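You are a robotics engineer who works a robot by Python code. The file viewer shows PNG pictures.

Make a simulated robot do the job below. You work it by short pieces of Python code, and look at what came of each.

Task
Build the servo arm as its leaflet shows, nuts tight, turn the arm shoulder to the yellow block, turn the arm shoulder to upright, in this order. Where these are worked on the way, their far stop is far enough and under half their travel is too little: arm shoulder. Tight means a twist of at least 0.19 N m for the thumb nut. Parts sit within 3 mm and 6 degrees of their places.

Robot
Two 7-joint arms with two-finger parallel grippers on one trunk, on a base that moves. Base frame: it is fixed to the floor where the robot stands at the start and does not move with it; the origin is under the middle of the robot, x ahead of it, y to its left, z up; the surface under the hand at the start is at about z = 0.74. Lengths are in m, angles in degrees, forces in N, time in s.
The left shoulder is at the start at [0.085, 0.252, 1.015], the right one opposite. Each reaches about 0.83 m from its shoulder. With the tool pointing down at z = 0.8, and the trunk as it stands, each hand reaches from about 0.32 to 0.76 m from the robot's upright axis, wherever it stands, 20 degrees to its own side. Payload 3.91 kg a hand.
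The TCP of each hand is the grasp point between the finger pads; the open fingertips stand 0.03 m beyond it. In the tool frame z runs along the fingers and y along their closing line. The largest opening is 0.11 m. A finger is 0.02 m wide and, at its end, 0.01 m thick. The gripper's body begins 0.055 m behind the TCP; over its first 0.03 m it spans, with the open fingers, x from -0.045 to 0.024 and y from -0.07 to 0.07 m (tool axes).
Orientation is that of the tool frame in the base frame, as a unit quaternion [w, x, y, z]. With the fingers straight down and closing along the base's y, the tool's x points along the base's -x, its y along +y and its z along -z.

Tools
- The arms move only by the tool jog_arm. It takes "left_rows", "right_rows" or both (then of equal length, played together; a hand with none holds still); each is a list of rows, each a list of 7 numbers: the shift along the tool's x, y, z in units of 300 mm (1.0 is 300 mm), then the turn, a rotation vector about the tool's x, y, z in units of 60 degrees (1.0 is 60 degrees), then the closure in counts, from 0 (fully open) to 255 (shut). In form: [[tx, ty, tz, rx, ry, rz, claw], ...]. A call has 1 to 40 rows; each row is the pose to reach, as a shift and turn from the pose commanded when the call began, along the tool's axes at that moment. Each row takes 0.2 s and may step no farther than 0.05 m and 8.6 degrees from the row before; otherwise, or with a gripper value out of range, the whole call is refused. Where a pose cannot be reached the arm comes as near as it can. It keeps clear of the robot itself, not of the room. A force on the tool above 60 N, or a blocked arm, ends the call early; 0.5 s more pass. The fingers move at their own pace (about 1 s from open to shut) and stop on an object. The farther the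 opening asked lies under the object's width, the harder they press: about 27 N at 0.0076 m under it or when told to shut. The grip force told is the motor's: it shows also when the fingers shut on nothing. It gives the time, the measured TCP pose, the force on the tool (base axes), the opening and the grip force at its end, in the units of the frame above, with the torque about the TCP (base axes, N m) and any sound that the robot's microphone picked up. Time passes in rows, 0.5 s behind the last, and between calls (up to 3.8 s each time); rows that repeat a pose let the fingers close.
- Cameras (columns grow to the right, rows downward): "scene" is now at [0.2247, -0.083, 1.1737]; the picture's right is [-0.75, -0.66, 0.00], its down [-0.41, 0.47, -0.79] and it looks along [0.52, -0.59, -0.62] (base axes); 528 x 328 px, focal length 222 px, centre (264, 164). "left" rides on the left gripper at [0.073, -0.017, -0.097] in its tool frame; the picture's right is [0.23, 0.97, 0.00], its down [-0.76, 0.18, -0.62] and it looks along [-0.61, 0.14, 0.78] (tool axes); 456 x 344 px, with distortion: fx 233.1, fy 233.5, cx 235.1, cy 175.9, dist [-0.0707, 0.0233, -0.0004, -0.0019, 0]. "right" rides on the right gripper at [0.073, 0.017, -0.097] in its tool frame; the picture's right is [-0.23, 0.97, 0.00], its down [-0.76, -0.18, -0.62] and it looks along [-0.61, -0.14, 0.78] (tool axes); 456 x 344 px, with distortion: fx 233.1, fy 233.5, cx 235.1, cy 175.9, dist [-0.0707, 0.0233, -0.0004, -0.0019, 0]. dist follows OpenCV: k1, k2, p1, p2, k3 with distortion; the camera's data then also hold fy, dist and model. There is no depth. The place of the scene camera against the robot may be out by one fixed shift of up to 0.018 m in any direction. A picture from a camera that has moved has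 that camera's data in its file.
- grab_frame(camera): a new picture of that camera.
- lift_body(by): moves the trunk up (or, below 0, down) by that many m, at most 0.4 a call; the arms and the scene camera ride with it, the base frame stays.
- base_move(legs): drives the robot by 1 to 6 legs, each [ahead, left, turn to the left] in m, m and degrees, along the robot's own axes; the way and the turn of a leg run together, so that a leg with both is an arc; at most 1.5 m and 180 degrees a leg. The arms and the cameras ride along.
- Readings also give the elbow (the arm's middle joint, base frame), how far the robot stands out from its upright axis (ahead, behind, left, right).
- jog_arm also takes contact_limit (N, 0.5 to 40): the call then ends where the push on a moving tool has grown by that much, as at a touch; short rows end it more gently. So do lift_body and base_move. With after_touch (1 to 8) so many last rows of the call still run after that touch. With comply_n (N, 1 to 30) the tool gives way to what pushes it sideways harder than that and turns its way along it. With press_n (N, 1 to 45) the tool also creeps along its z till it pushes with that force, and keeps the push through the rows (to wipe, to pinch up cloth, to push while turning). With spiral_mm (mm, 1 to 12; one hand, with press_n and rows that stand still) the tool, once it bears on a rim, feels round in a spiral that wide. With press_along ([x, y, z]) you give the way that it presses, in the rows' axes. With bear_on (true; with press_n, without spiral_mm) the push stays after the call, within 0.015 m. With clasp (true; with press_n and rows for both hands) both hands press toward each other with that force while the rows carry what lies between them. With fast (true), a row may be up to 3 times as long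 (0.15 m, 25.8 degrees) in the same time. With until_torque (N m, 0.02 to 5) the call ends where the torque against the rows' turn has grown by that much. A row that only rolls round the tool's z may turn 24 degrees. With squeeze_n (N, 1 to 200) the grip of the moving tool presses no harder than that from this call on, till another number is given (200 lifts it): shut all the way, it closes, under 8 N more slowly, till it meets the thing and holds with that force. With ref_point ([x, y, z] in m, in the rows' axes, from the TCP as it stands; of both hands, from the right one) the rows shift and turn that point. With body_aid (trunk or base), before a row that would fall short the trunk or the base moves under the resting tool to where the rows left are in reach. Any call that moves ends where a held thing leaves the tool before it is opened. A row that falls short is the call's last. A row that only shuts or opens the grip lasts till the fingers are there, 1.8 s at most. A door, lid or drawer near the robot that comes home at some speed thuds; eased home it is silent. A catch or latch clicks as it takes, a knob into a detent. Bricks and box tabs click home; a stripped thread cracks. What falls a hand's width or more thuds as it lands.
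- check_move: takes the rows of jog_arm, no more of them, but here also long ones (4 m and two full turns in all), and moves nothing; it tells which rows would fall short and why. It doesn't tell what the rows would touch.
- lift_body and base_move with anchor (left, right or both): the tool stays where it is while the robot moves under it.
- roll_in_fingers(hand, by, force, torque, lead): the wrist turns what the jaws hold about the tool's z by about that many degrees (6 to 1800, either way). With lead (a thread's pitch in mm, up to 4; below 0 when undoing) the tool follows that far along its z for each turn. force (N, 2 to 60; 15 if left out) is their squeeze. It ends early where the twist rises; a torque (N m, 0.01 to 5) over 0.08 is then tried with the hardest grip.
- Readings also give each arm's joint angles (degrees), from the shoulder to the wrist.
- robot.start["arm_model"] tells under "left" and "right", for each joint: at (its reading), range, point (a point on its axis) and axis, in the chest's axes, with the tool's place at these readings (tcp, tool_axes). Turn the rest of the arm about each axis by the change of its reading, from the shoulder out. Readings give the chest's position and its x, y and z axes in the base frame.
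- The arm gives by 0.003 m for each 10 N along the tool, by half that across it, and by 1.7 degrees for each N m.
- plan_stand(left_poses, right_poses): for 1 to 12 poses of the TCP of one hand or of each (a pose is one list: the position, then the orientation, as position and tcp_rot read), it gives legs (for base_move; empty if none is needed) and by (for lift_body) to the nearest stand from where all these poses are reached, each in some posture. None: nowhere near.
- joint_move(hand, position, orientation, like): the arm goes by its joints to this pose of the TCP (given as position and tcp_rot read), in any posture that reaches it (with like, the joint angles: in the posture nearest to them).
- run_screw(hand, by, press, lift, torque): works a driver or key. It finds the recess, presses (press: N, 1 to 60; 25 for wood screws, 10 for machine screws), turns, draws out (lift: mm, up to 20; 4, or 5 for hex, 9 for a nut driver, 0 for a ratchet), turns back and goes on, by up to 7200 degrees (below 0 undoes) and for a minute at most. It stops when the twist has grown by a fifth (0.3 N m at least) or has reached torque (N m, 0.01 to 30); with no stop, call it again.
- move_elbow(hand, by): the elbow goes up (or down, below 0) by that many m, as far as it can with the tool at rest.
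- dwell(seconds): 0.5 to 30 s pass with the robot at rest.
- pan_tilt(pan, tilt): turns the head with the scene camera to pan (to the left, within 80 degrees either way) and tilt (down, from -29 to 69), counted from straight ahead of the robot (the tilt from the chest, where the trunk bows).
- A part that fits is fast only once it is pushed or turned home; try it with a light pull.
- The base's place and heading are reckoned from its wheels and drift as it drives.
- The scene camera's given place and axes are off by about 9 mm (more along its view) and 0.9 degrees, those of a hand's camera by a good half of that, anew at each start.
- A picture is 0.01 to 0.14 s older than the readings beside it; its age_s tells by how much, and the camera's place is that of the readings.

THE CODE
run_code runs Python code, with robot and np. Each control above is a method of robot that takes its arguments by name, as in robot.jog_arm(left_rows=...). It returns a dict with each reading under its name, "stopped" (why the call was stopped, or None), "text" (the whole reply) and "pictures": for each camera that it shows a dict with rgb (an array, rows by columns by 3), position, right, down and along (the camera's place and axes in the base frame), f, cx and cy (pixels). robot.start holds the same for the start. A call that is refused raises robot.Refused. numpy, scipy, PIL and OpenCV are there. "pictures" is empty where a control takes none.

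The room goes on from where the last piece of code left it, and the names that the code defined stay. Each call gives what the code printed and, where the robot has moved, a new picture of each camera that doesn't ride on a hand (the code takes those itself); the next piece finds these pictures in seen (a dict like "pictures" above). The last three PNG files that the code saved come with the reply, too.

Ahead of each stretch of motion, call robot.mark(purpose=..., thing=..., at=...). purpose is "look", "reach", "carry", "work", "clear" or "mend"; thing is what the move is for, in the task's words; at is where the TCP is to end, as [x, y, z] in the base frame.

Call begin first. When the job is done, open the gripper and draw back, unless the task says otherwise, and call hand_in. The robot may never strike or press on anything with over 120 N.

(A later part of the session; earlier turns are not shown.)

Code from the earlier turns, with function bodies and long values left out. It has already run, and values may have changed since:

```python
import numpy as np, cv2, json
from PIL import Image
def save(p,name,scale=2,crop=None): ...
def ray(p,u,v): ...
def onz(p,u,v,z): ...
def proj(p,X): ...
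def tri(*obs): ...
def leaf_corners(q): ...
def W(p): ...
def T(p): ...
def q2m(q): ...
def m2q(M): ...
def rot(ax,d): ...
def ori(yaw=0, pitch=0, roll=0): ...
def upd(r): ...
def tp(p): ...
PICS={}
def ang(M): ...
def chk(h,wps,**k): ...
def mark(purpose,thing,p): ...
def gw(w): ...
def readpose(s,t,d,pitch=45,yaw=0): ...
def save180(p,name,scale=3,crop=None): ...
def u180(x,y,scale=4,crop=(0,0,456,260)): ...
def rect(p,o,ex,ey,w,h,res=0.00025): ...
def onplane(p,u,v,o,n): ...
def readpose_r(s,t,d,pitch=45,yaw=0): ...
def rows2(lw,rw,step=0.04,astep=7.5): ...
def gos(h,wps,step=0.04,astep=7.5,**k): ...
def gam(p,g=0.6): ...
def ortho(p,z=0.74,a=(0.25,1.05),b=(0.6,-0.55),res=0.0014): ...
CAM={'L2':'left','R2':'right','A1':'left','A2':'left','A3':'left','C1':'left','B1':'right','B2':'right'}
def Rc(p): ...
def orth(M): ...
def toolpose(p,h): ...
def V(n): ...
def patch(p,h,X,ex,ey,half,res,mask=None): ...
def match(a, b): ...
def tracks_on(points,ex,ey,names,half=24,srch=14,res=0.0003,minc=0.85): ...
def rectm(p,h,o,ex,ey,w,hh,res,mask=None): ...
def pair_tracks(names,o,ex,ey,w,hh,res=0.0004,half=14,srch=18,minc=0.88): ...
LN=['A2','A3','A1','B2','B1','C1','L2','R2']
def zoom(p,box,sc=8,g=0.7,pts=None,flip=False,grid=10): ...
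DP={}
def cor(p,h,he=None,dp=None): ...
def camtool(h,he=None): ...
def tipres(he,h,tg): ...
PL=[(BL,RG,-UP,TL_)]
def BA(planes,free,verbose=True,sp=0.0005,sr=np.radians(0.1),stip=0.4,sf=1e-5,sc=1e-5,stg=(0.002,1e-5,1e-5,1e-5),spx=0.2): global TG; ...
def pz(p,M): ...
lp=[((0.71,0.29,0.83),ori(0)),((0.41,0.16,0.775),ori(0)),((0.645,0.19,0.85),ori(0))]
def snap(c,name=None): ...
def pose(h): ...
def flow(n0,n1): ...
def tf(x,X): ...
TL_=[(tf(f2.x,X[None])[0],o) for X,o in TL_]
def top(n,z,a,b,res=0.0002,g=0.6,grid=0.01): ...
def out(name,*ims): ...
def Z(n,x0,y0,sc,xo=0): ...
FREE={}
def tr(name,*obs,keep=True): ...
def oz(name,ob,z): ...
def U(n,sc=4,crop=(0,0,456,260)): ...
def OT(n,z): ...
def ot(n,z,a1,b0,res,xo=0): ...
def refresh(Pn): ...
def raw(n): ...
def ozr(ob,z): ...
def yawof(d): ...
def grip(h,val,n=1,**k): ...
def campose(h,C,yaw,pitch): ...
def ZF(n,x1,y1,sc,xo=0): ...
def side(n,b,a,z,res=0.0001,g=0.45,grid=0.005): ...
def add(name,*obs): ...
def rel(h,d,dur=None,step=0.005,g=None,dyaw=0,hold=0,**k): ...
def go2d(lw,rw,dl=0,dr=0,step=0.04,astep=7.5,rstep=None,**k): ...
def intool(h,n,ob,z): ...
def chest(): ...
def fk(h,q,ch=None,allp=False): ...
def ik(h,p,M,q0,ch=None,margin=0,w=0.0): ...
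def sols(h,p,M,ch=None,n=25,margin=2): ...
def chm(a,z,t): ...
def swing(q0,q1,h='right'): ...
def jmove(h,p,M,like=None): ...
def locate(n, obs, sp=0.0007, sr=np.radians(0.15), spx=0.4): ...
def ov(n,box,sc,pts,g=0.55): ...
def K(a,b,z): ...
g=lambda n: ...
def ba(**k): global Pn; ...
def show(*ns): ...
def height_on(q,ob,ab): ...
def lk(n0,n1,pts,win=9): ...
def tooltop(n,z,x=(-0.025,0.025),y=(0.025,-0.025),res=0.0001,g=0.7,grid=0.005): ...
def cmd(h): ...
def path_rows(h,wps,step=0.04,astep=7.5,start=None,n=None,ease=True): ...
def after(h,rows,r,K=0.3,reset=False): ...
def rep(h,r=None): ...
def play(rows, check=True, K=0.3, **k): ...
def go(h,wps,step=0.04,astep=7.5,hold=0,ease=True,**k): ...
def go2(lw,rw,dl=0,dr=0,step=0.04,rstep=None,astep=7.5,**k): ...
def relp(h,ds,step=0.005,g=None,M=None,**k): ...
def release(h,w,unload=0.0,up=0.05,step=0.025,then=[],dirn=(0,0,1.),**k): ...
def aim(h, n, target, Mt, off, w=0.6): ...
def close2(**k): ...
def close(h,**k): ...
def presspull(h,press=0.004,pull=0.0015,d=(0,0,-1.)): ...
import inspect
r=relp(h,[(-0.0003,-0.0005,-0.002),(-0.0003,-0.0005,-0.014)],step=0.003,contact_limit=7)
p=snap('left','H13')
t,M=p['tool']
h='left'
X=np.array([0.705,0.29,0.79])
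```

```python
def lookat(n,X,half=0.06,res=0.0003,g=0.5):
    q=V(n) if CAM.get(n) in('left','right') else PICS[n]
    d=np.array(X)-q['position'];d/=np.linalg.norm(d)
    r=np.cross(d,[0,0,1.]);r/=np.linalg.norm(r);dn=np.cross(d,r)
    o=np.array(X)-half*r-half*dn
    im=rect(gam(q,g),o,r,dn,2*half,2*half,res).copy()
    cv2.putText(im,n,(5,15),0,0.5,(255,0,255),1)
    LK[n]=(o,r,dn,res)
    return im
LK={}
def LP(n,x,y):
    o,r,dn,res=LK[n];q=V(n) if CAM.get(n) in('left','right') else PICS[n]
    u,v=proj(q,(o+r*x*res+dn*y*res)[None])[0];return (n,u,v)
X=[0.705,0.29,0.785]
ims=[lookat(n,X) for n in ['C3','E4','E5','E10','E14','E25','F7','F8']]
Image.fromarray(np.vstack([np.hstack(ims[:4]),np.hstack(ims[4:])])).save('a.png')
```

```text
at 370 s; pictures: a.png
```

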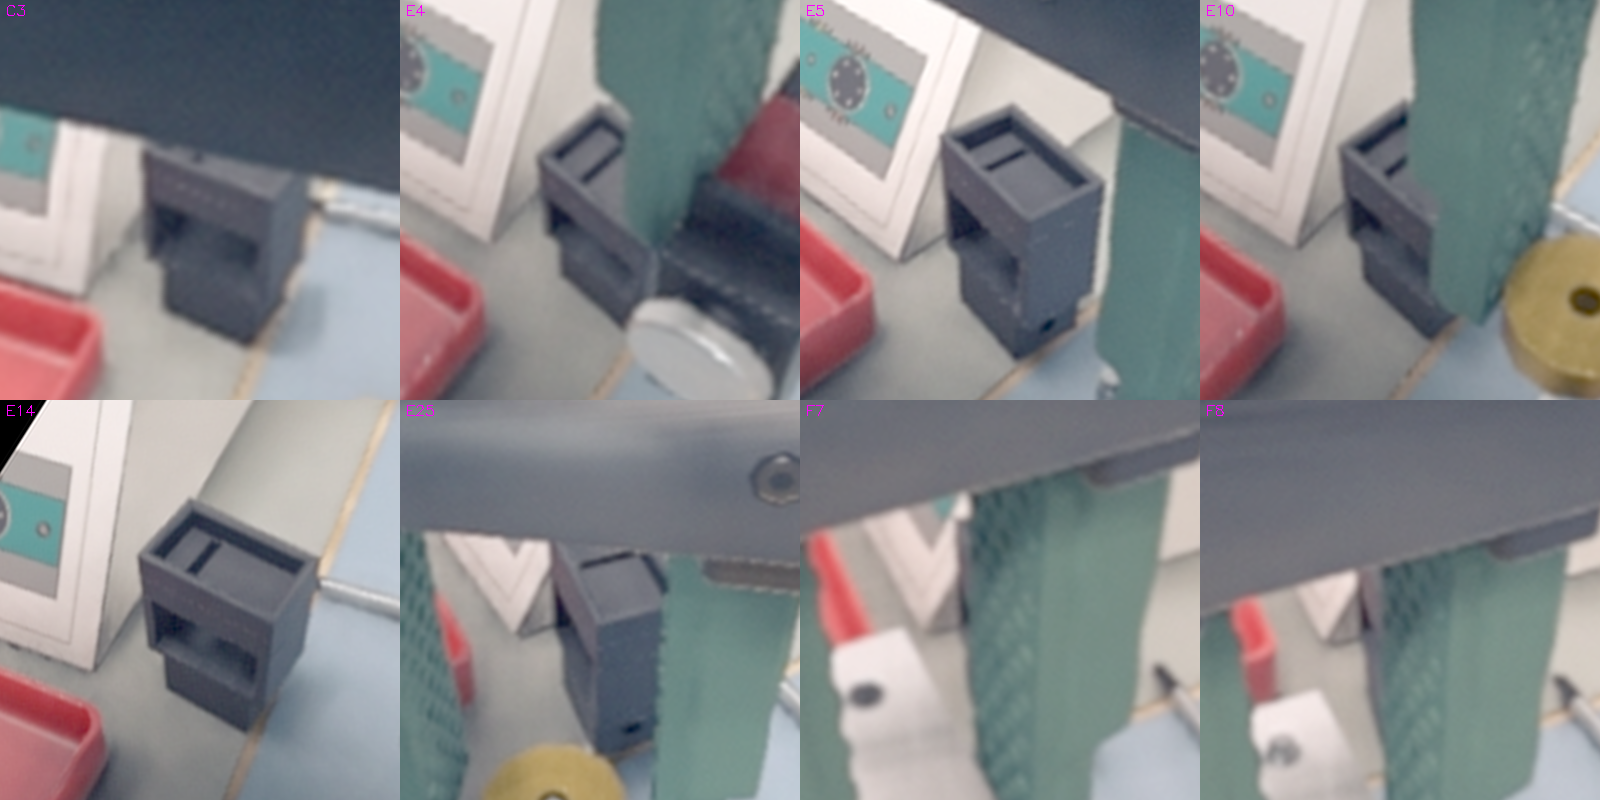

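```python
print(list(PICS.keys()))
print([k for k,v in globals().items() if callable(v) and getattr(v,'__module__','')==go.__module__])
print({k:v[0].round(4).tolist() for k,v in FREE.items()})
import os;print(os.listdir('.'))
```

```text
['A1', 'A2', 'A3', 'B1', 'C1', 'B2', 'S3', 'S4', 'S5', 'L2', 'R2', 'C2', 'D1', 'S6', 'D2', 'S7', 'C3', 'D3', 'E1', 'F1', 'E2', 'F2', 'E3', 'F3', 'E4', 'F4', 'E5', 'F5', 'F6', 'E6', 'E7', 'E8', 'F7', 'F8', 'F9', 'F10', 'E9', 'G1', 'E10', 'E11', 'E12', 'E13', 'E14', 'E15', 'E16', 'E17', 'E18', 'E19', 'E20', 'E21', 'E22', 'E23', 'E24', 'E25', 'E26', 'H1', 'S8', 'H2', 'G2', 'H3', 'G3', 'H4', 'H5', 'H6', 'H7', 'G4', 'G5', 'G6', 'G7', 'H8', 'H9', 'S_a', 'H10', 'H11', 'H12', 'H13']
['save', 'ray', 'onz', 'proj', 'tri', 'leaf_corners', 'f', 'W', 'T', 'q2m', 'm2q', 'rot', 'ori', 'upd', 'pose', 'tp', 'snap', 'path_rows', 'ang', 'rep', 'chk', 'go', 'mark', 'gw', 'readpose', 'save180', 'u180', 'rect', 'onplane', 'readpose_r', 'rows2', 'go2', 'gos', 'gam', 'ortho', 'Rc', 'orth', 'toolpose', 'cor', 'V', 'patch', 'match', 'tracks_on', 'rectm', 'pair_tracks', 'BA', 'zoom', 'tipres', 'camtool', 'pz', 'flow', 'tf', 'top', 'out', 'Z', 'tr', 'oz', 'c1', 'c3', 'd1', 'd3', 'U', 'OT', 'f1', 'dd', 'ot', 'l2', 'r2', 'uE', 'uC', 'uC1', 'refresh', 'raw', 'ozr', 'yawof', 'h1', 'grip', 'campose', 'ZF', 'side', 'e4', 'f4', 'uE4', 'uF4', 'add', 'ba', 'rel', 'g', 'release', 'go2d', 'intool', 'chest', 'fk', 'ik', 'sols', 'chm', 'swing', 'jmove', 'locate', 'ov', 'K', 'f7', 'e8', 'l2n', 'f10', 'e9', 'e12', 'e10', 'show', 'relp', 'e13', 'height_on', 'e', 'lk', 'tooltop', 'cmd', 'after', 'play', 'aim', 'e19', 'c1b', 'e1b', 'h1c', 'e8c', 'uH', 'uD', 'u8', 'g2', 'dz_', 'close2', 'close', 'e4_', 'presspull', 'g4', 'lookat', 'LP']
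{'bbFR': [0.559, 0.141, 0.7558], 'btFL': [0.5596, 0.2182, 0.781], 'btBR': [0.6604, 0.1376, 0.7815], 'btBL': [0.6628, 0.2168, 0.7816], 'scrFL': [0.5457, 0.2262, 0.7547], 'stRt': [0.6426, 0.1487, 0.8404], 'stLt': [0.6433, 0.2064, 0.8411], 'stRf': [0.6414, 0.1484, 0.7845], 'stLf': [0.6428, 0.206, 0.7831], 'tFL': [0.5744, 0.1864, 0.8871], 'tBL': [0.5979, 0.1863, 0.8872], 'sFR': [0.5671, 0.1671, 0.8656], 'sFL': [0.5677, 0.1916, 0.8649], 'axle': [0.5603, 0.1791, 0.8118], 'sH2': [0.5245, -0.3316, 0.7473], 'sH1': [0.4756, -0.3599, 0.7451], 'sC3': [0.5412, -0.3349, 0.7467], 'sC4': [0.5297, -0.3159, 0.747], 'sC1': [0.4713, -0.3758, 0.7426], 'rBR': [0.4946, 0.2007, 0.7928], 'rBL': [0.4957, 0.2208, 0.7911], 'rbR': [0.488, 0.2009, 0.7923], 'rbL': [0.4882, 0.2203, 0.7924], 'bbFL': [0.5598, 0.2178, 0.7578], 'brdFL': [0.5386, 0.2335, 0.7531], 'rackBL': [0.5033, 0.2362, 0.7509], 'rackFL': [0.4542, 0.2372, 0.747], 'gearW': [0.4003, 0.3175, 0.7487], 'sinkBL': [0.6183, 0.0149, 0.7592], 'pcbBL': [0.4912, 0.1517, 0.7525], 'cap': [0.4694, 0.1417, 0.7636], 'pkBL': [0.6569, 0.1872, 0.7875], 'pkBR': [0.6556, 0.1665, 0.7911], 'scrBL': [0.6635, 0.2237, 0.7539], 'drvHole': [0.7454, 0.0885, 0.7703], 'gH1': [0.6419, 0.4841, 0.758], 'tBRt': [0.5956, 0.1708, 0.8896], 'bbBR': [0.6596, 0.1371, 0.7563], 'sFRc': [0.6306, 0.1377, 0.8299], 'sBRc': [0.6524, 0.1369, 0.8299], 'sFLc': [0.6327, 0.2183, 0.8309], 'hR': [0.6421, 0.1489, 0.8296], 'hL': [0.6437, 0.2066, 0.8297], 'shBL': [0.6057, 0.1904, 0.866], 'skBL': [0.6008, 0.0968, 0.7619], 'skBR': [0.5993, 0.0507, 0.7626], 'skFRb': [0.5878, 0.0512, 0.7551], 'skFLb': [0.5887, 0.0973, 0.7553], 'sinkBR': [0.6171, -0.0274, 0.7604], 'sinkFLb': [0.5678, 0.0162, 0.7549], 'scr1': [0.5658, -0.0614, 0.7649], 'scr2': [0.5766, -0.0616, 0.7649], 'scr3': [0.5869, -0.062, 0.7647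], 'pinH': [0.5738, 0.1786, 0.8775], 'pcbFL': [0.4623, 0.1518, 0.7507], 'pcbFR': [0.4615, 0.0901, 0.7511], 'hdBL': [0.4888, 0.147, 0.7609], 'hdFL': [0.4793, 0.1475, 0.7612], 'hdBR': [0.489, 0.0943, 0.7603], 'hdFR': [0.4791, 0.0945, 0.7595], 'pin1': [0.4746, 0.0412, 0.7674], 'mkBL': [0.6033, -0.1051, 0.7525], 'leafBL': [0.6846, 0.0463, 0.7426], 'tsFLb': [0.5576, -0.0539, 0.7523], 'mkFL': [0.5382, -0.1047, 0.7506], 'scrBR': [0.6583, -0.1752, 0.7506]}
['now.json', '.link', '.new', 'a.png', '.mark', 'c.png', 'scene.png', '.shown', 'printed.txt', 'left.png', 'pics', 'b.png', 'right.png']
at 370 s; pictures: none, as the robot has not moved
```

```python
ims=[]
for n in ['A1','A2','A3','B1','B2','R2','D1','D2','D3','F1','F2','G1']:
    im=PICS[n]['rgb'][::-1,::-1].copy();im=cv2.resize(im,(456,344));cv2.putText(im,n,(5,15),0,0.5,(255,0,255),1);ims.append(im)
Image.fromarray(np.vstack([np.hstack(ims[i:i+4]) for i in (0,4,8)])).save('a.png')
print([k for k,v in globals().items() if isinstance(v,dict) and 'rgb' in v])
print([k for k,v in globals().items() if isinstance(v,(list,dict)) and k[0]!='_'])
```

```text
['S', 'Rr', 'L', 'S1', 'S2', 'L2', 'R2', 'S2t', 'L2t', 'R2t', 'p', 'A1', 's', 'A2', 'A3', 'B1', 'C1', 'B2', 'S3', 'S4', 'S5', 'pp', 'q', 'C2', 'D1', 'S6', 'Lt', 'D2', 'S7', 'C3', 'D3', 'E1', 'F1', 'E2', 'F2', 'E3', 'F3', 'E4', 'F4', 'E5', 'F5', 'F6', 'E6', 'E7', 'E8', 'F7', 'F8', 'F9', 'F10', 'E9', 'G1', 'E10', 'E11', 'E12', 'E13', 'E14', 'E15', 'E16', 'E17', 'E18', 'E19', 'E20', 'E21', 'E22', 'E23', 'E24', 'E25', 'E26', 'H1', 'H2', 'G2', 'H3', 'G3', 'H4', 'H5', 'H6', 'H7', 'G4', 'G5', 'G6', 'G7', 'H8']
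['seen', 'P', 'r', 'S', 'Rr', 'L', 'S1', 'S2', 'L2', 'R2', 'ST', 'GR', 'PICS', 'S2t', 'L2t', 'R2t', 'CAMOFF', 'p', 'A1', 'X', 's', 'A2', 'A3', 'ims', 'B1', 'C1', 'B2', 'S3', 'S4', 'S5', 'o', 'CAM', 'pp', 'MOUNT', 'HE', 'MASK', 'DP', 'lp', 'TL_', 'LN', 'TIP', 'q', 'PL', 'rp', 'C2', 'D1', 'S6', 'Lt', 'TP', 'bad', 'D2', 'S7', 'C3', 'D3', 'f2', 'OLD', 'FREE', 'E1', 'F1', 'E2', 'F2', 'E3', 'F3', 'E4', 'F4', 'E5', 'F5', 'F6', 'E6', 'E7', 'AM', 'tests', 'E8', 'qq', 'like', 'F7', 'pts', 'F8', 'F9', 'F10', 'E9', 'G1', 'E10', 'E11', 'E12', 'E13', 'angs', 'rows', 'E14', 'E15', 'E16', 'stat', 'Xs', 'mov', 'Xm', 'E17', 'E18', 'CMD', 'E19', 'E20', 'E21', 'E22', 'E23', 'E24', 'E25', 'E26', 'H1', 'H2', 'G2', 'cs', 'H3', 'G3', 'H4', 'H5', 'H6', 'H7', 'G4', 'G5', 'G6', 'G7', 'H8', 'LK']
at 370 s; pictures: a.png
```

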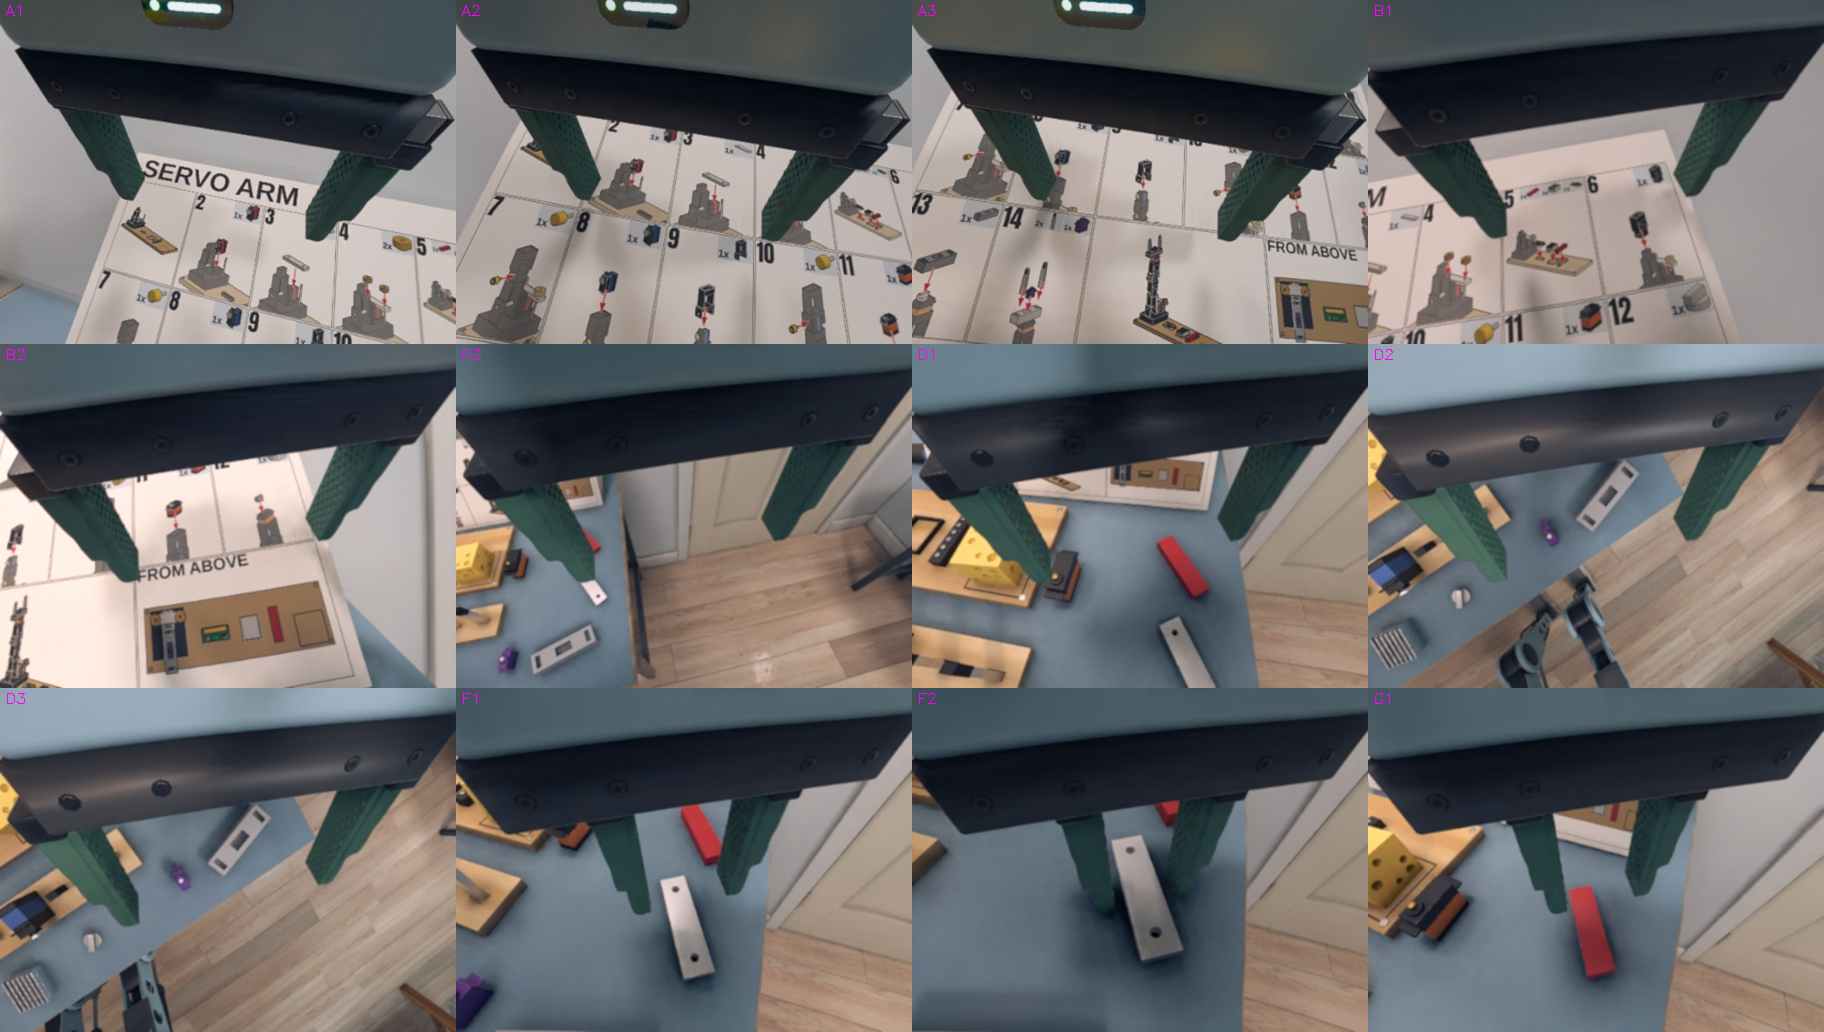

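```python
def zz(n,box,sc=8,g=0.6):
    # box in the flipped picture
    q=dict(PICS[n]);q['rgb']=np.ascontiguousarray(PICS[n]['rgb'][::-1,::-1]);return zoom(q,box,sc,g)
out('a.png',zz('B1',(245,155,325,295),7,0.5),zz('A2',(10,200,115,344),7,0.7),zz('A2',(120,215,215,344),7,0.5))
out('b.png',zz('A2',(225,230,300,344),8,0.5),zz('A2',(320,245,390,344),8,0.8),zz('A3',(215,225,275,344),8,0.6))
```

```text
at 370 s; pictures: a.png, b.png
```

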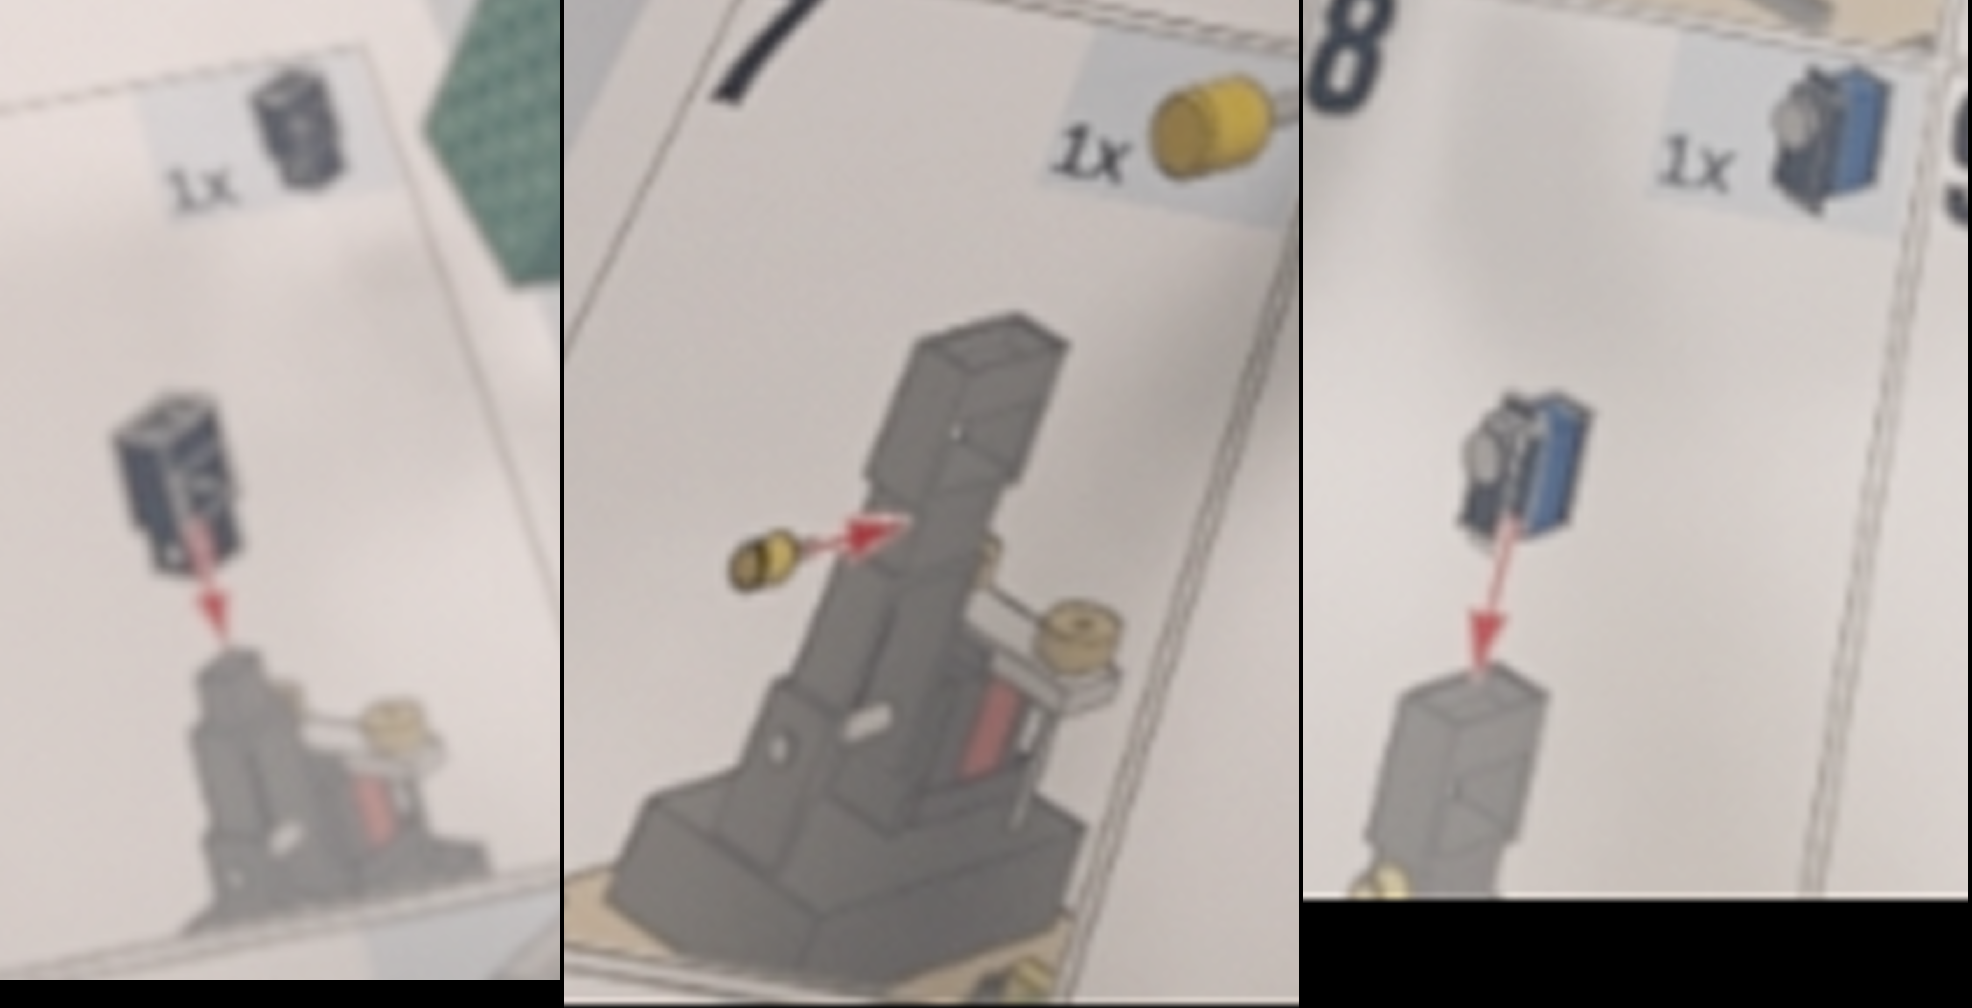

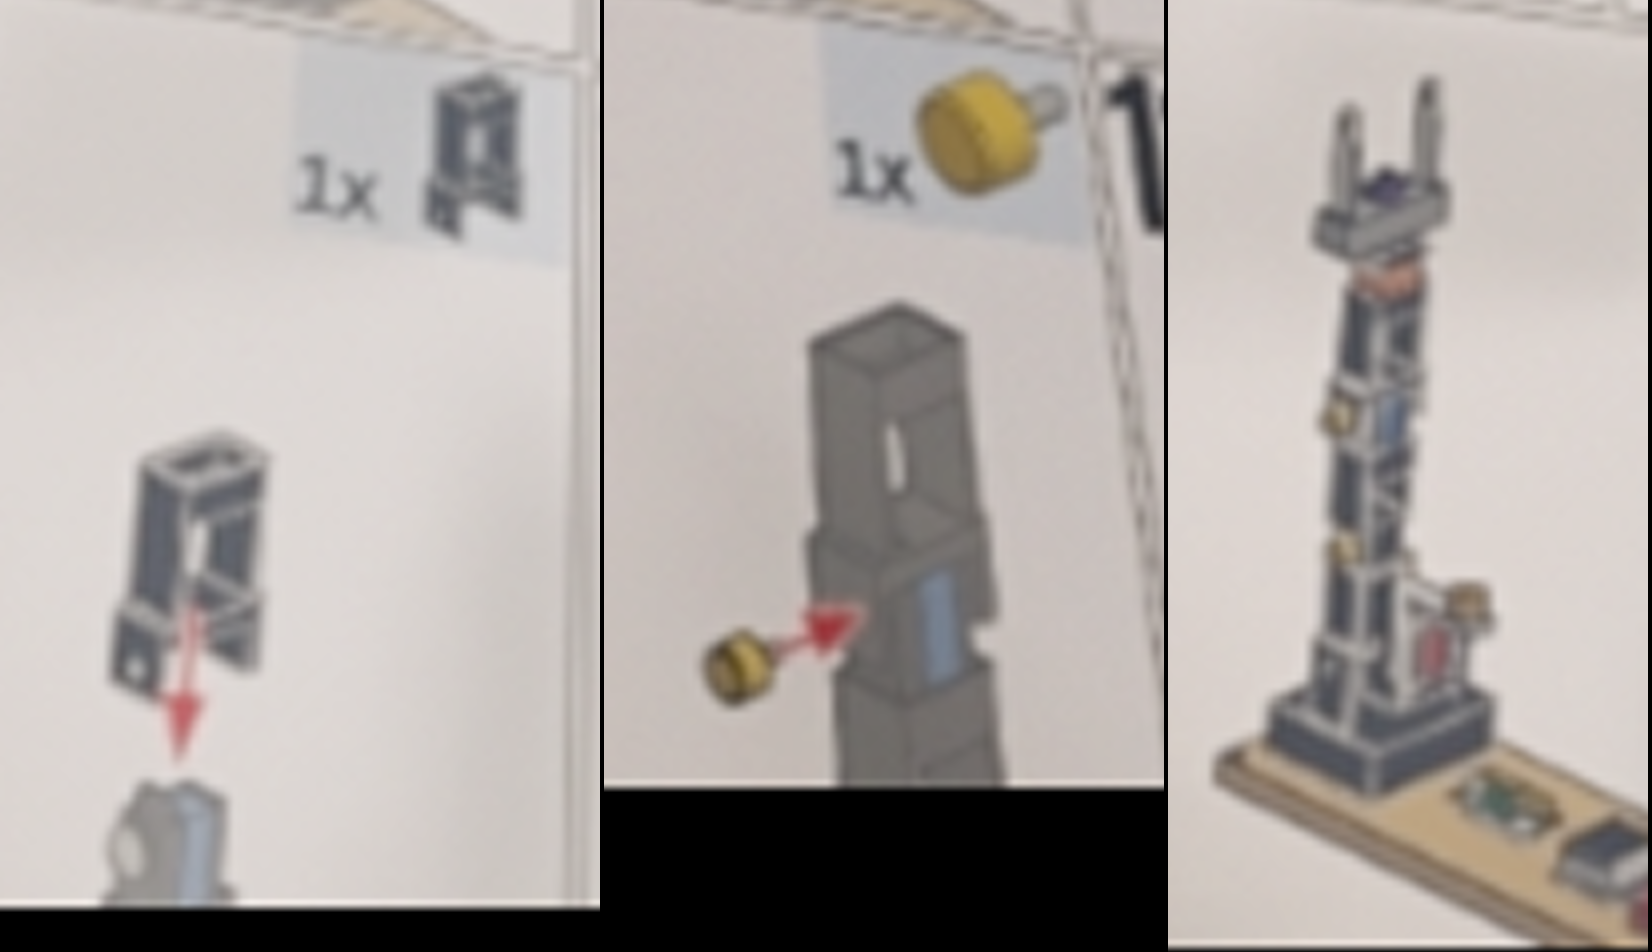

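```python
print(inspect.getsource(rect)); print(lp); print(PL, TL_, LN)
```

```text
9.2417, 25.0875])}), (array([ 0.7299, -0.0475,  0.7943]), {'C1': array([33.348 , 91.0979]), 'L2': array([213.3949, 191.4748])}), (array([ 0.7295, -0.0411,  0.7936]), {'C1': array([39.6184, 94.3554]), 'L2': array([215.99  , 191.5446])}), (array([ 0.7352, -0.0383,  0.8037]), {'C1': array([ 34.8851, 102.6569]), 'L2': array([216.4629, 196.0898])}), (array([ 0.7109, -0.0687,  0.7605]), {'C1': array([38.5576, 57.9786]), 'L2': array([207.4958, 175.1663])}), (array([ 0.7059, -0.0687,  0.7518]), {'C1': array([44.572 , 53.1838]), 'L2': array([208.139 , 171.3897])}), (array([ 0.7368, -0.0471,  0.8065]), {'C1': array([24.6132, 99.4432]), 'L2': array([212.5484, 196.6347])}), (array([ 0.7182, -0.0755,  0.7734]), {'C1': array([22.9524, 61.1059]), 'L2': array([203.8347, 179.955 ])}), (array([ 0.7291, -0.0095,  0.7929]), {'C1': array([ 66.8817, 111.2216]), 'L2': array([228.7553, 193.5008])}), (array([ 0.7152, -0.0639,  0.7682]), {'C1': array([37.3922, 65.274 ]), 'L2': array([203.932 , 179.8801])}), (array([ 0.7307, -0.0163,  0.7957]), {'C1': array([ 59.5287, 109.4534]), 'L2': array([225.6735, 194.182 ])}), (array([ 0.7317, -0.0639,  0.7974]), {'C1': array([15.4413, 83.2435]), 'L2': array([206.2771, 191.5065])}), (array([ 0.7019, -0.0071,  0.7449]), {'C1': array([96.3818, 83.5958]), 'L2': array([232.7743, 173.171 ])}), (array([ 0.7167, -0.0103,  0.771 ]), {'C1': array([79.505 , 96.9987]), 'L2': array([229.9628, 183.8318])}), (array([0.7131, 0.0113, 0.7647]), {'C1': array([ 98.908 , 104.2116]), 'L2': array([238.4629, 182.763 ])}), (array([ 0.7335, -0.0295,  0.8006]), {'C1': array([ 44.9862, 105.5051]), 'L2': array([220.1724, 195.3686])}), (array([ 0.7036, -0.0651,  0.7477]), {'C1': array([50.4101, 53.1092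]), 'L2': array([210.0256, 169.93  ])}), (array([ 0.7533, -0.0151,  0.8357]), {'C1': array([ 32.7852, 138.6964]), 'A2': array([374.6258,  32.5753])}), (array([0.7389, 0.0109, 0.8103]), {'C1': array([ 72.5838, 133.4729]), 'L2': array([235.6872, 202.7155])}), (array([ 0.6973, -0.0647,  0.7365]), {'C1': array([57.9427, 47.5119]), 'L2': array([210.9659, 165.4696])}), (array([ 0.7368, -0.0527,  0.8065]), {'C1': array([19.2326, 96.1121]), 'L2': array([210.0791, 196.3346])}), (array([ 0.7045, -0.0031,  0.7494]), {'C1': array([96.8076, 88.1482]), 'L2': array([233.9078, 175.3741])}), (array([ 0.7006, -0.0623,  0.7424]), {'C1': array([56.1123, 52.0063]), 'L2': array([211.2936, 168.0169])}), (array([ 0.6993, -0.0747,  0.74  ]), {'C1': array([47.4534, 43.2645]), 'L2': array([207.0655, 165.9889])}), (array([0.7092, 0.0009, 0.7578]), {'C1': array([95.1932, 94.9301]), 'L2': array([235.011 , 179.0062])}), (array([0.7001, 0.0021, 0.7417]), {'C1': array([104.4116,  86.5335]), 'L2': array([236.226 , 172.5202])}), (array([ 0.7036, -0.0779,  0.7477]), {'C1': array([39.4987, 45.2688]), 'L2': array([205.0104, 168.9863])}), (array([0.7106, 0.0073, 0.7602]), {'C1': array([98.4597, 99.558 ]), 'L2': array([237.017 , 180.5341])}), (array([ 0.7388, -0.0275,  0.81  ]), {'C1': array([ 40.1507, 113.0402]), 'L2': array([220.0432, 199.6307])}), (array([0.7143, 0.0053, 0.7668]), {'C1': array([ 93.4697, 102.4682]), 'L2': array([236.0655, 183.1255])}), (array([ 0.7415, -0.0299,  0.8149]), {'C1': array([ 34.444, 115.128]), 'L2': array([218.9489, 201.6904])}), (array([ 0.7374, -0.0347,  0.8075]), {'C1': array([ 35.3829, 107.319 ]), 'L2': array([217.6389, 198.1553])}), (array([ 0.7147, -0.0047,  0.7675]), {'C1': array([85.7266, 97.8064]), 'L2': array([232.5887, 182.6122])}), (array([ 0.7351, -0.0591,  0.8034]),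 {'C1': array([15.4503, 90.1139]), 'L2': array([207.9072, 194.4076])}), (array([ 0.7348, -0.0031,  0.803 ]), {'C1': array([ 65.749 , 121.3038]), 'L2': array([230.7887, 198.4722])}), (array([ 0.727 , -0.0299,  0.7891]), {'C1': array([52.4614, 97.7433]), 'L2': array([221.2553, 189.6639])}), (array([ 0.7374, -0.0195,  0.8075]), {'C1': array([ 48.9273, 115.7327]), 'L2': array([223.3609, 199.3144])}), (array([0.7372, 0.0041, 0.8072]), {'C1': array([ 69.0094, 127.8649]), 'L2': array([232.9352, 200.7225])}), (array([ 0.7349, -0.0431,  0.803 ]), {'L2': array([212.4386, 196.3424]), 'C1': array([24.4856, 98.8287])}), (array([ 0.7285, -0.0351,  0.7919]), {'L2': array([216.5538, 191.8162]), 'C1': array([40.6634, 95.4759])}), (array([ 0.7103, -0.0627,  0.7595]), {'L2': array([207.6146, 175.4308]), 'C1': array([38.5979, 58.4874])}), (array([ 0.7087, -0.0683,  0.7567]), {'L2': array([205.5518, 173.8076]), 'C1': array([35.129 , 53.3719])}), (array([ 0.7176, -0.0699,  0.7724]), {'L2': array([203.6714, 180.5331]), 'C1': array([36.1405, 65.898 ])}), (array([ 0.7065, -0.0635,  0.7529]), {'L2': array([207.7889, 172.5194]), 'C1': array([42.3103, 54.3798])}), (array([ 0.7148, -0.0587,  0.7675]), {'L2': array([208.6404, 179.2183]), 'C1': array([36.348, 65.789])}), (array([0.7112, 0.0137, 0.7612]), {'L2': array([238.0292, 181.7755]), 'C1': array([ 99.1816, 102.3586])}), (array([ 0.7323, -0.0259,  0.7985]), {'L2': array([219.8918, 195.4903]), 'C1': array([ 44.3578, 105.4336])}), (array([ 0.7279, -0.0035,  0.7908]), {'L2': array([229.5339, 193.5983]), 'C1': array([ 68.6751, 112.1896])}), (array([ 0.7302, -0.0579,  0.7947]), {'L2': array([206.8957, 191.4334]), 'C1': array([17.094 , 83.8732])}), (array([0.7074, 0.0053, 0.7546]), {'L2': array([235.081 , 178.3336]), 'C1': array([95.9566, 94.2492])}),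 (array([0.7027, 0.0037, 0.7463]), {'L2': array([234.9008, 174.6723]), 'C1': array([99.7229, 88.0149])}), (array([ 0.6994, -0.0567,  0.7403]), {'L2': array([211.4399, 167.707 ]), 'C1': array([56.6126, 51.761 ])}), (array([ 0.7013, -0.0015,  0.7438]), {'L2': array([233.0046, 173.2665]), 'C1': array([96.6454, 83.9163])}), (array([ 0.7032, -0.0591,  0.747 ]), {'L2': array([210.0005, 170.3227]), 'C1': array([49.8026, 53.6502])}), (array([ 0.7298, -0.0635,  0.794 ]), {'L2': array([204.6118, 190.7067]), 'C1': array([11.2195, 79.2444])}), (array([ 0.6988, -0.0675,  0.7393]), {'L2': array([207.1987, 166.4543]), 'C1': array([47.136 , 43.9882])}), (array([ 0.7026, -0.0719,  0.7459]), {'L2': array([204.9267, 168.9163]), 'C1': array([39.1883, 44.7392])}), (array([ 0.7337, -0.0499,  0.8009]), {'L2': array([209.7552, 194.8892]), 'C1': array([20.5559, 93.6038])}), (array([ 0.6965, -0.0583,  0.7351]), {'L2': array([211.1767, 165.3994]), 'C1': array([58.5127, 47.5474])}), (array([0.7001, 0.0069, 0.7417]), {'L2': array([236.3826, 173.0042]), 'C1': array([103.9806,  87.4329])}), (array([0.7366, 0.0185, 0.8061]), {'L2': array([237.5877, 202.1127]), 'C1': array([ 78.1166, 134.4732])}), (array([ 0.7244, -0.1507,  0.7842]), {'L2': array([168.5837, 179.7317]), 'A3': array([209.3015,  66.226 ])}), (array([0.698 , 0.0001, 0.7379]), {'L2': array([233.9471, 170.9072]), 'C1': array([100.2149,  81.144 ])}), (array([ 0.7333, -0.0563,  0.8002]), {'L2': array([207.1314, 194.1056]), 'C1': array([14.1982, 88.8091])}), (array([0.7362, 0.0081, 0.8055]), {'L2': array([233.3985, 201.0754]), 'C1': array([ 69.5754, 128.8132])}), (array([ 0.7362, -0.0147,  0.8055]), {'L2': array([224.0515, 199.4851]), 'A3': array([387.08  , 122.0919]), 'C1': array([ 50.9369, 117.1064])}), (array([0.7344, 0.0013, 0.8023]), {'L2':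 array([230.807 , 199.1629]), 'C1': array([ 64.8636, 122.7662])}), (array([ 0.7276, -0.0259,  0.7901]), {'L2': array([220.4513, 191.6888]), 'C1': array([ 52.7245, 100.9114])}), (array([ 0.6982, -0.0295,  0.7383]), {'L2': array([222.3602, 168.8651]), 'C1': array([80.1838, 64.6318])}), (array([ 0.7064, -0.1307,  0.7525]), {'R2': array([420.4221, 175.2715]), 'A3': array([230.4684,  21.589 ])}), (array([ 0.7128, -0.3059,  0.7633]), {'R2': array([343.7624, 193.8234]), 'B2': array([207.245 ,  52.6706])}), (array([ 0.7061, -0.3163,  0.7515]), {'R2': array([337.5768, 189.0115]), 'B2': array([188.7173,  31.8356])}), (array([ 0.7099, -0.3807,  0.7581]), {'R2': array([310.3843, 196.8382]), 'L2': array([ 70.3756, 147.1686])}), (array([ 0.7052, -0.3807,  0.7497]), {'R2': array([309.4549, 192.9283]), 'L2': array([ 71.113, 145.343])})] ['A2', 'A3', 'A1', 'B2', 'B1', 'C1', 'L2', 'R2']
at 370 s; pictures: none, as the robot has not moved
```

```python
LX=np.array([x[0] for x in TL_]);c0=LX.mean(0);_,_,Vt=np.linalg.svd(LX-c0);nn=Vt[2]*np.sign(Vt[2][2])
er=np.cross([0,0,1.],nn);er/=np.linalg.norm(er);er*=np.sign(-er[1]);ed=np.cross(er,nn);ed*=np.sign(-ed[2])
def leaf(n,pix,w,hh,res=0.0001,g=0.7):
    q=V(n);u,v=455-pix[0],343-pix[1];X=onplane(q,u,v,c0,nn)
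    return rect(gam(q,g),X-er*w/2-ed*hh/2,er,ed,w,hh,res)
out('a.png',leaf('A2',(60,270),0.075,0.09),leaf('A2',(355,295),0.075,0.09))
out('b.png',lookat('H9',[0.4746,0.015,0.76],0.045,0.0001,0.7),lookat('H10',[0.4746,0.015,0.76],0.045,0.0001,0.7))
for n in PICS:
    if CAM.get(n) in('left','right'):
        q=V(n);X=np.array([0.4746,0.015,0.76]);u,v=proj(q,X[None])[0];d=(X-q['position'])@q['along']
        if d>0 and 0<u<456 and 0<v<230 and np.linalg.norm(X-q['position'])<0.3: print(n,q['position'].round(3),round(u),round(v))
```

```text
E8 [0.335 0.137 0.926] 65 149
E9 [0.338 0.133 0.873] 24 189
E17 [0.331 0.08  0.907] 123 179
E18 [0.338 0.083 0.874] 98 201
H2 [0.407 0.104 0.909] 78 84
H3 [0.406 0.103 0.887] 59 98
H7 [0.325 0.009 0.914] 245 195
H8 [0.325 0.009 0.914] 245 195
H9 [0.325 0.009 0.914] 245 195
H10 [0.323 0.009 0.883] 247 222
at 370 s; pictures: a.png, b.png
```

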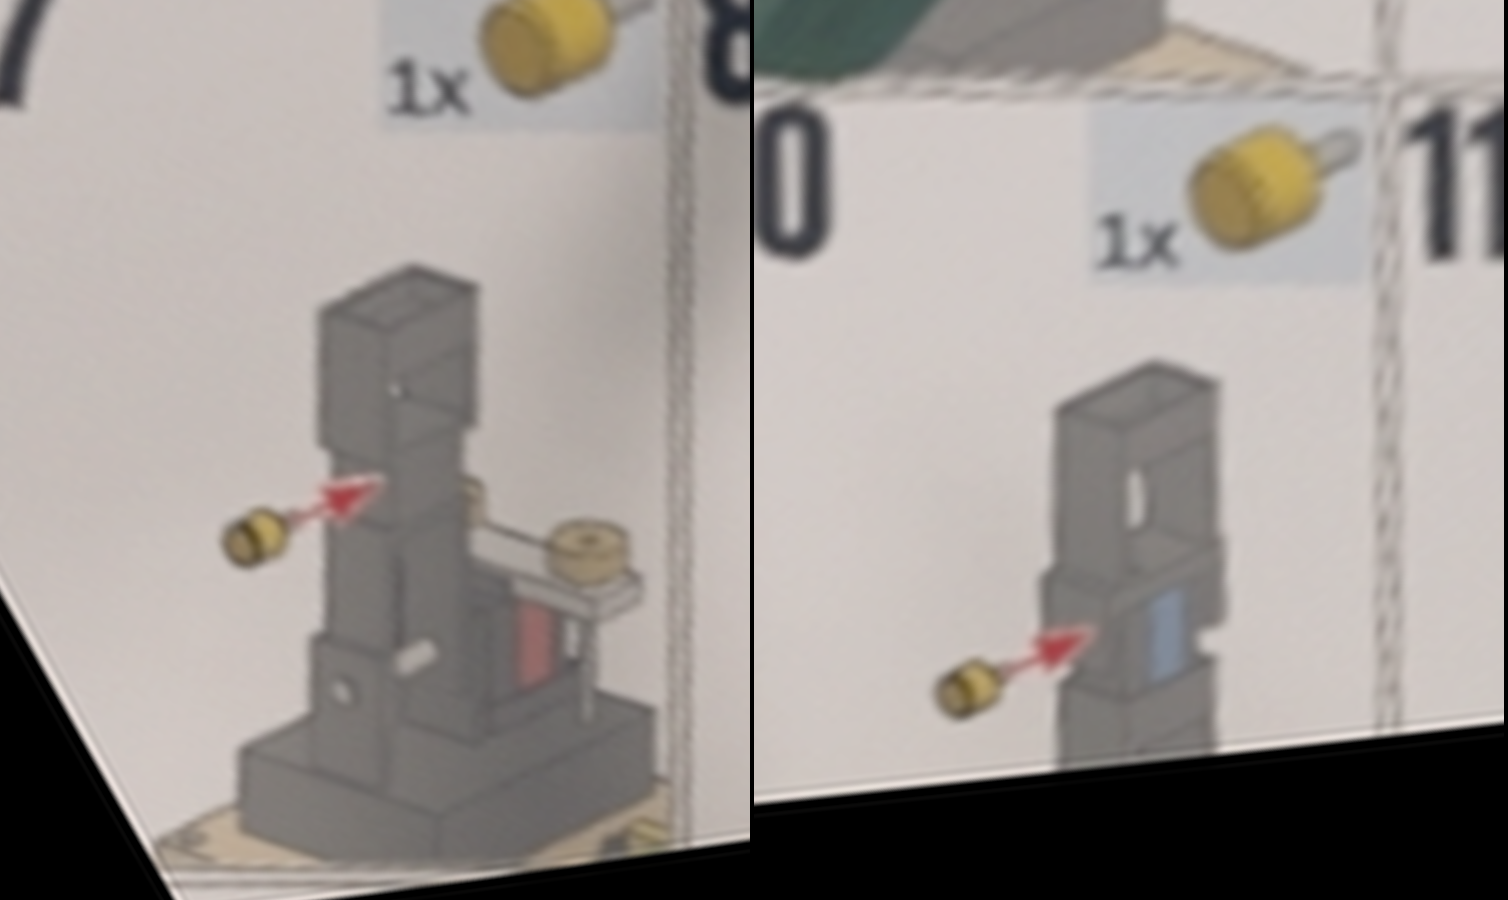

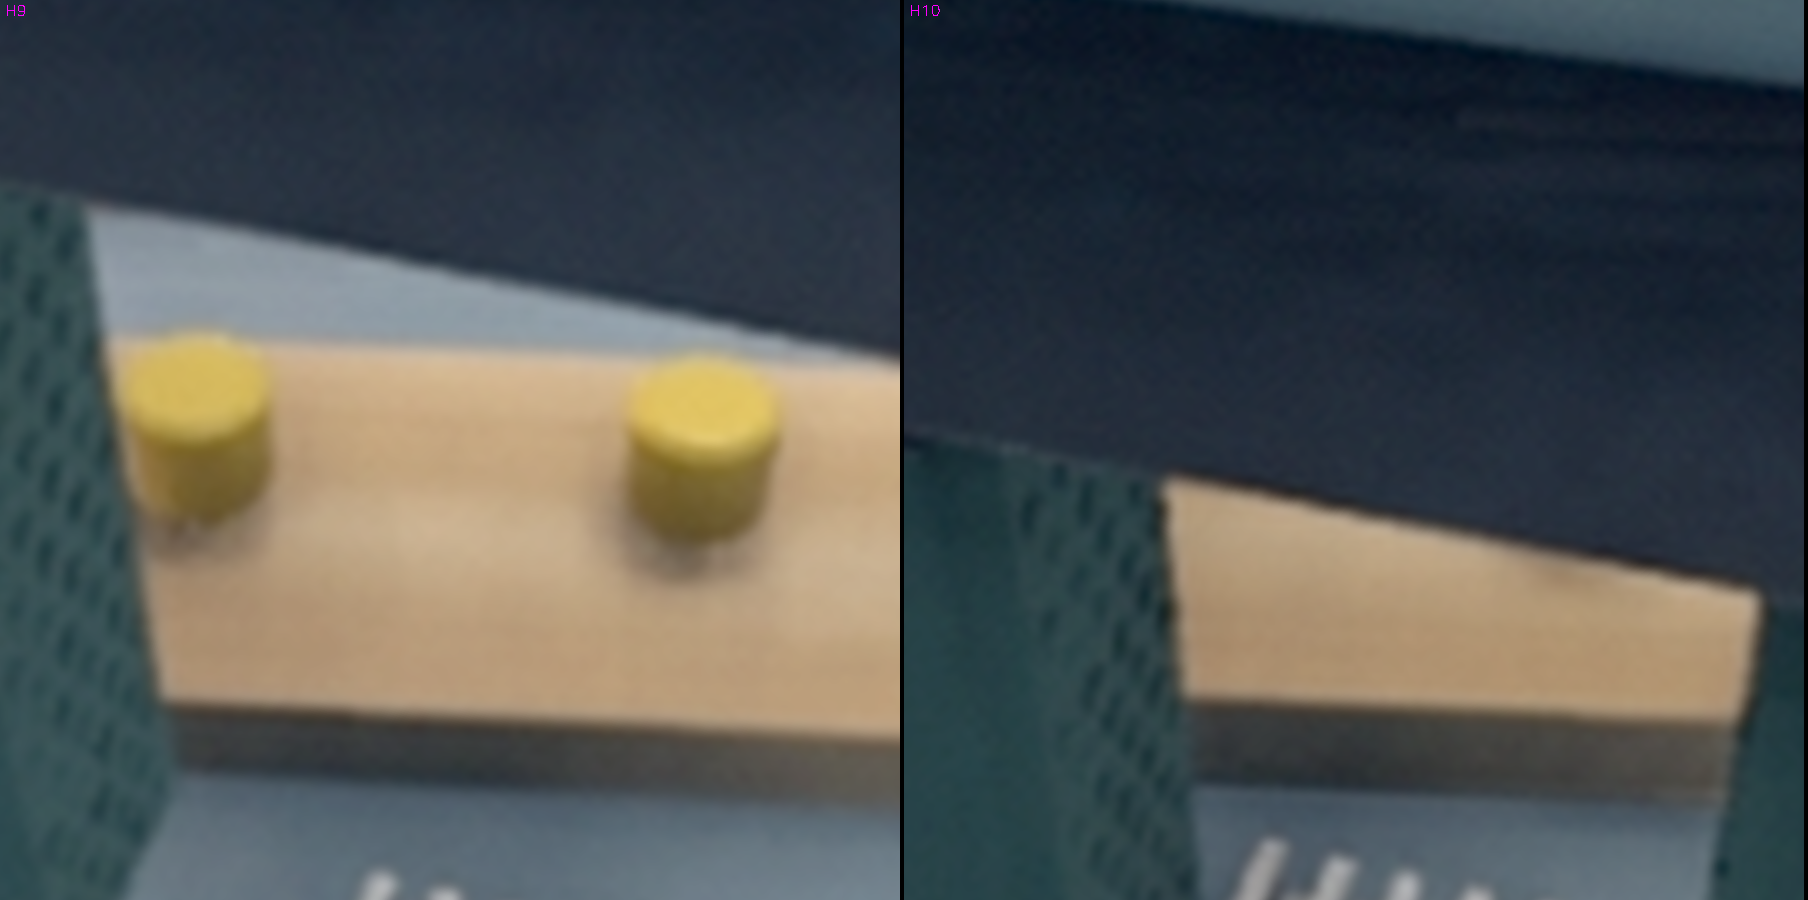

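```python
X=[0.705,0.29,0.785]
out('a.png',lookat('E5',X,0.05,0.000125,0.45),lookat('E14',X,0.05,0.000125,0.45))
out('b.png',lookat('E6',X,0.05,0.000125,0.45),lookat('E21',X,0.05,0.000125,0.45))
print([ (n,n in DP) for n in ['E5','E14','E6','E21']])
```

```text
[('E5', False), ('E14', False), ('E6', False), ('E21', False)]
at 370 s; pictures: a.png, b.png
```

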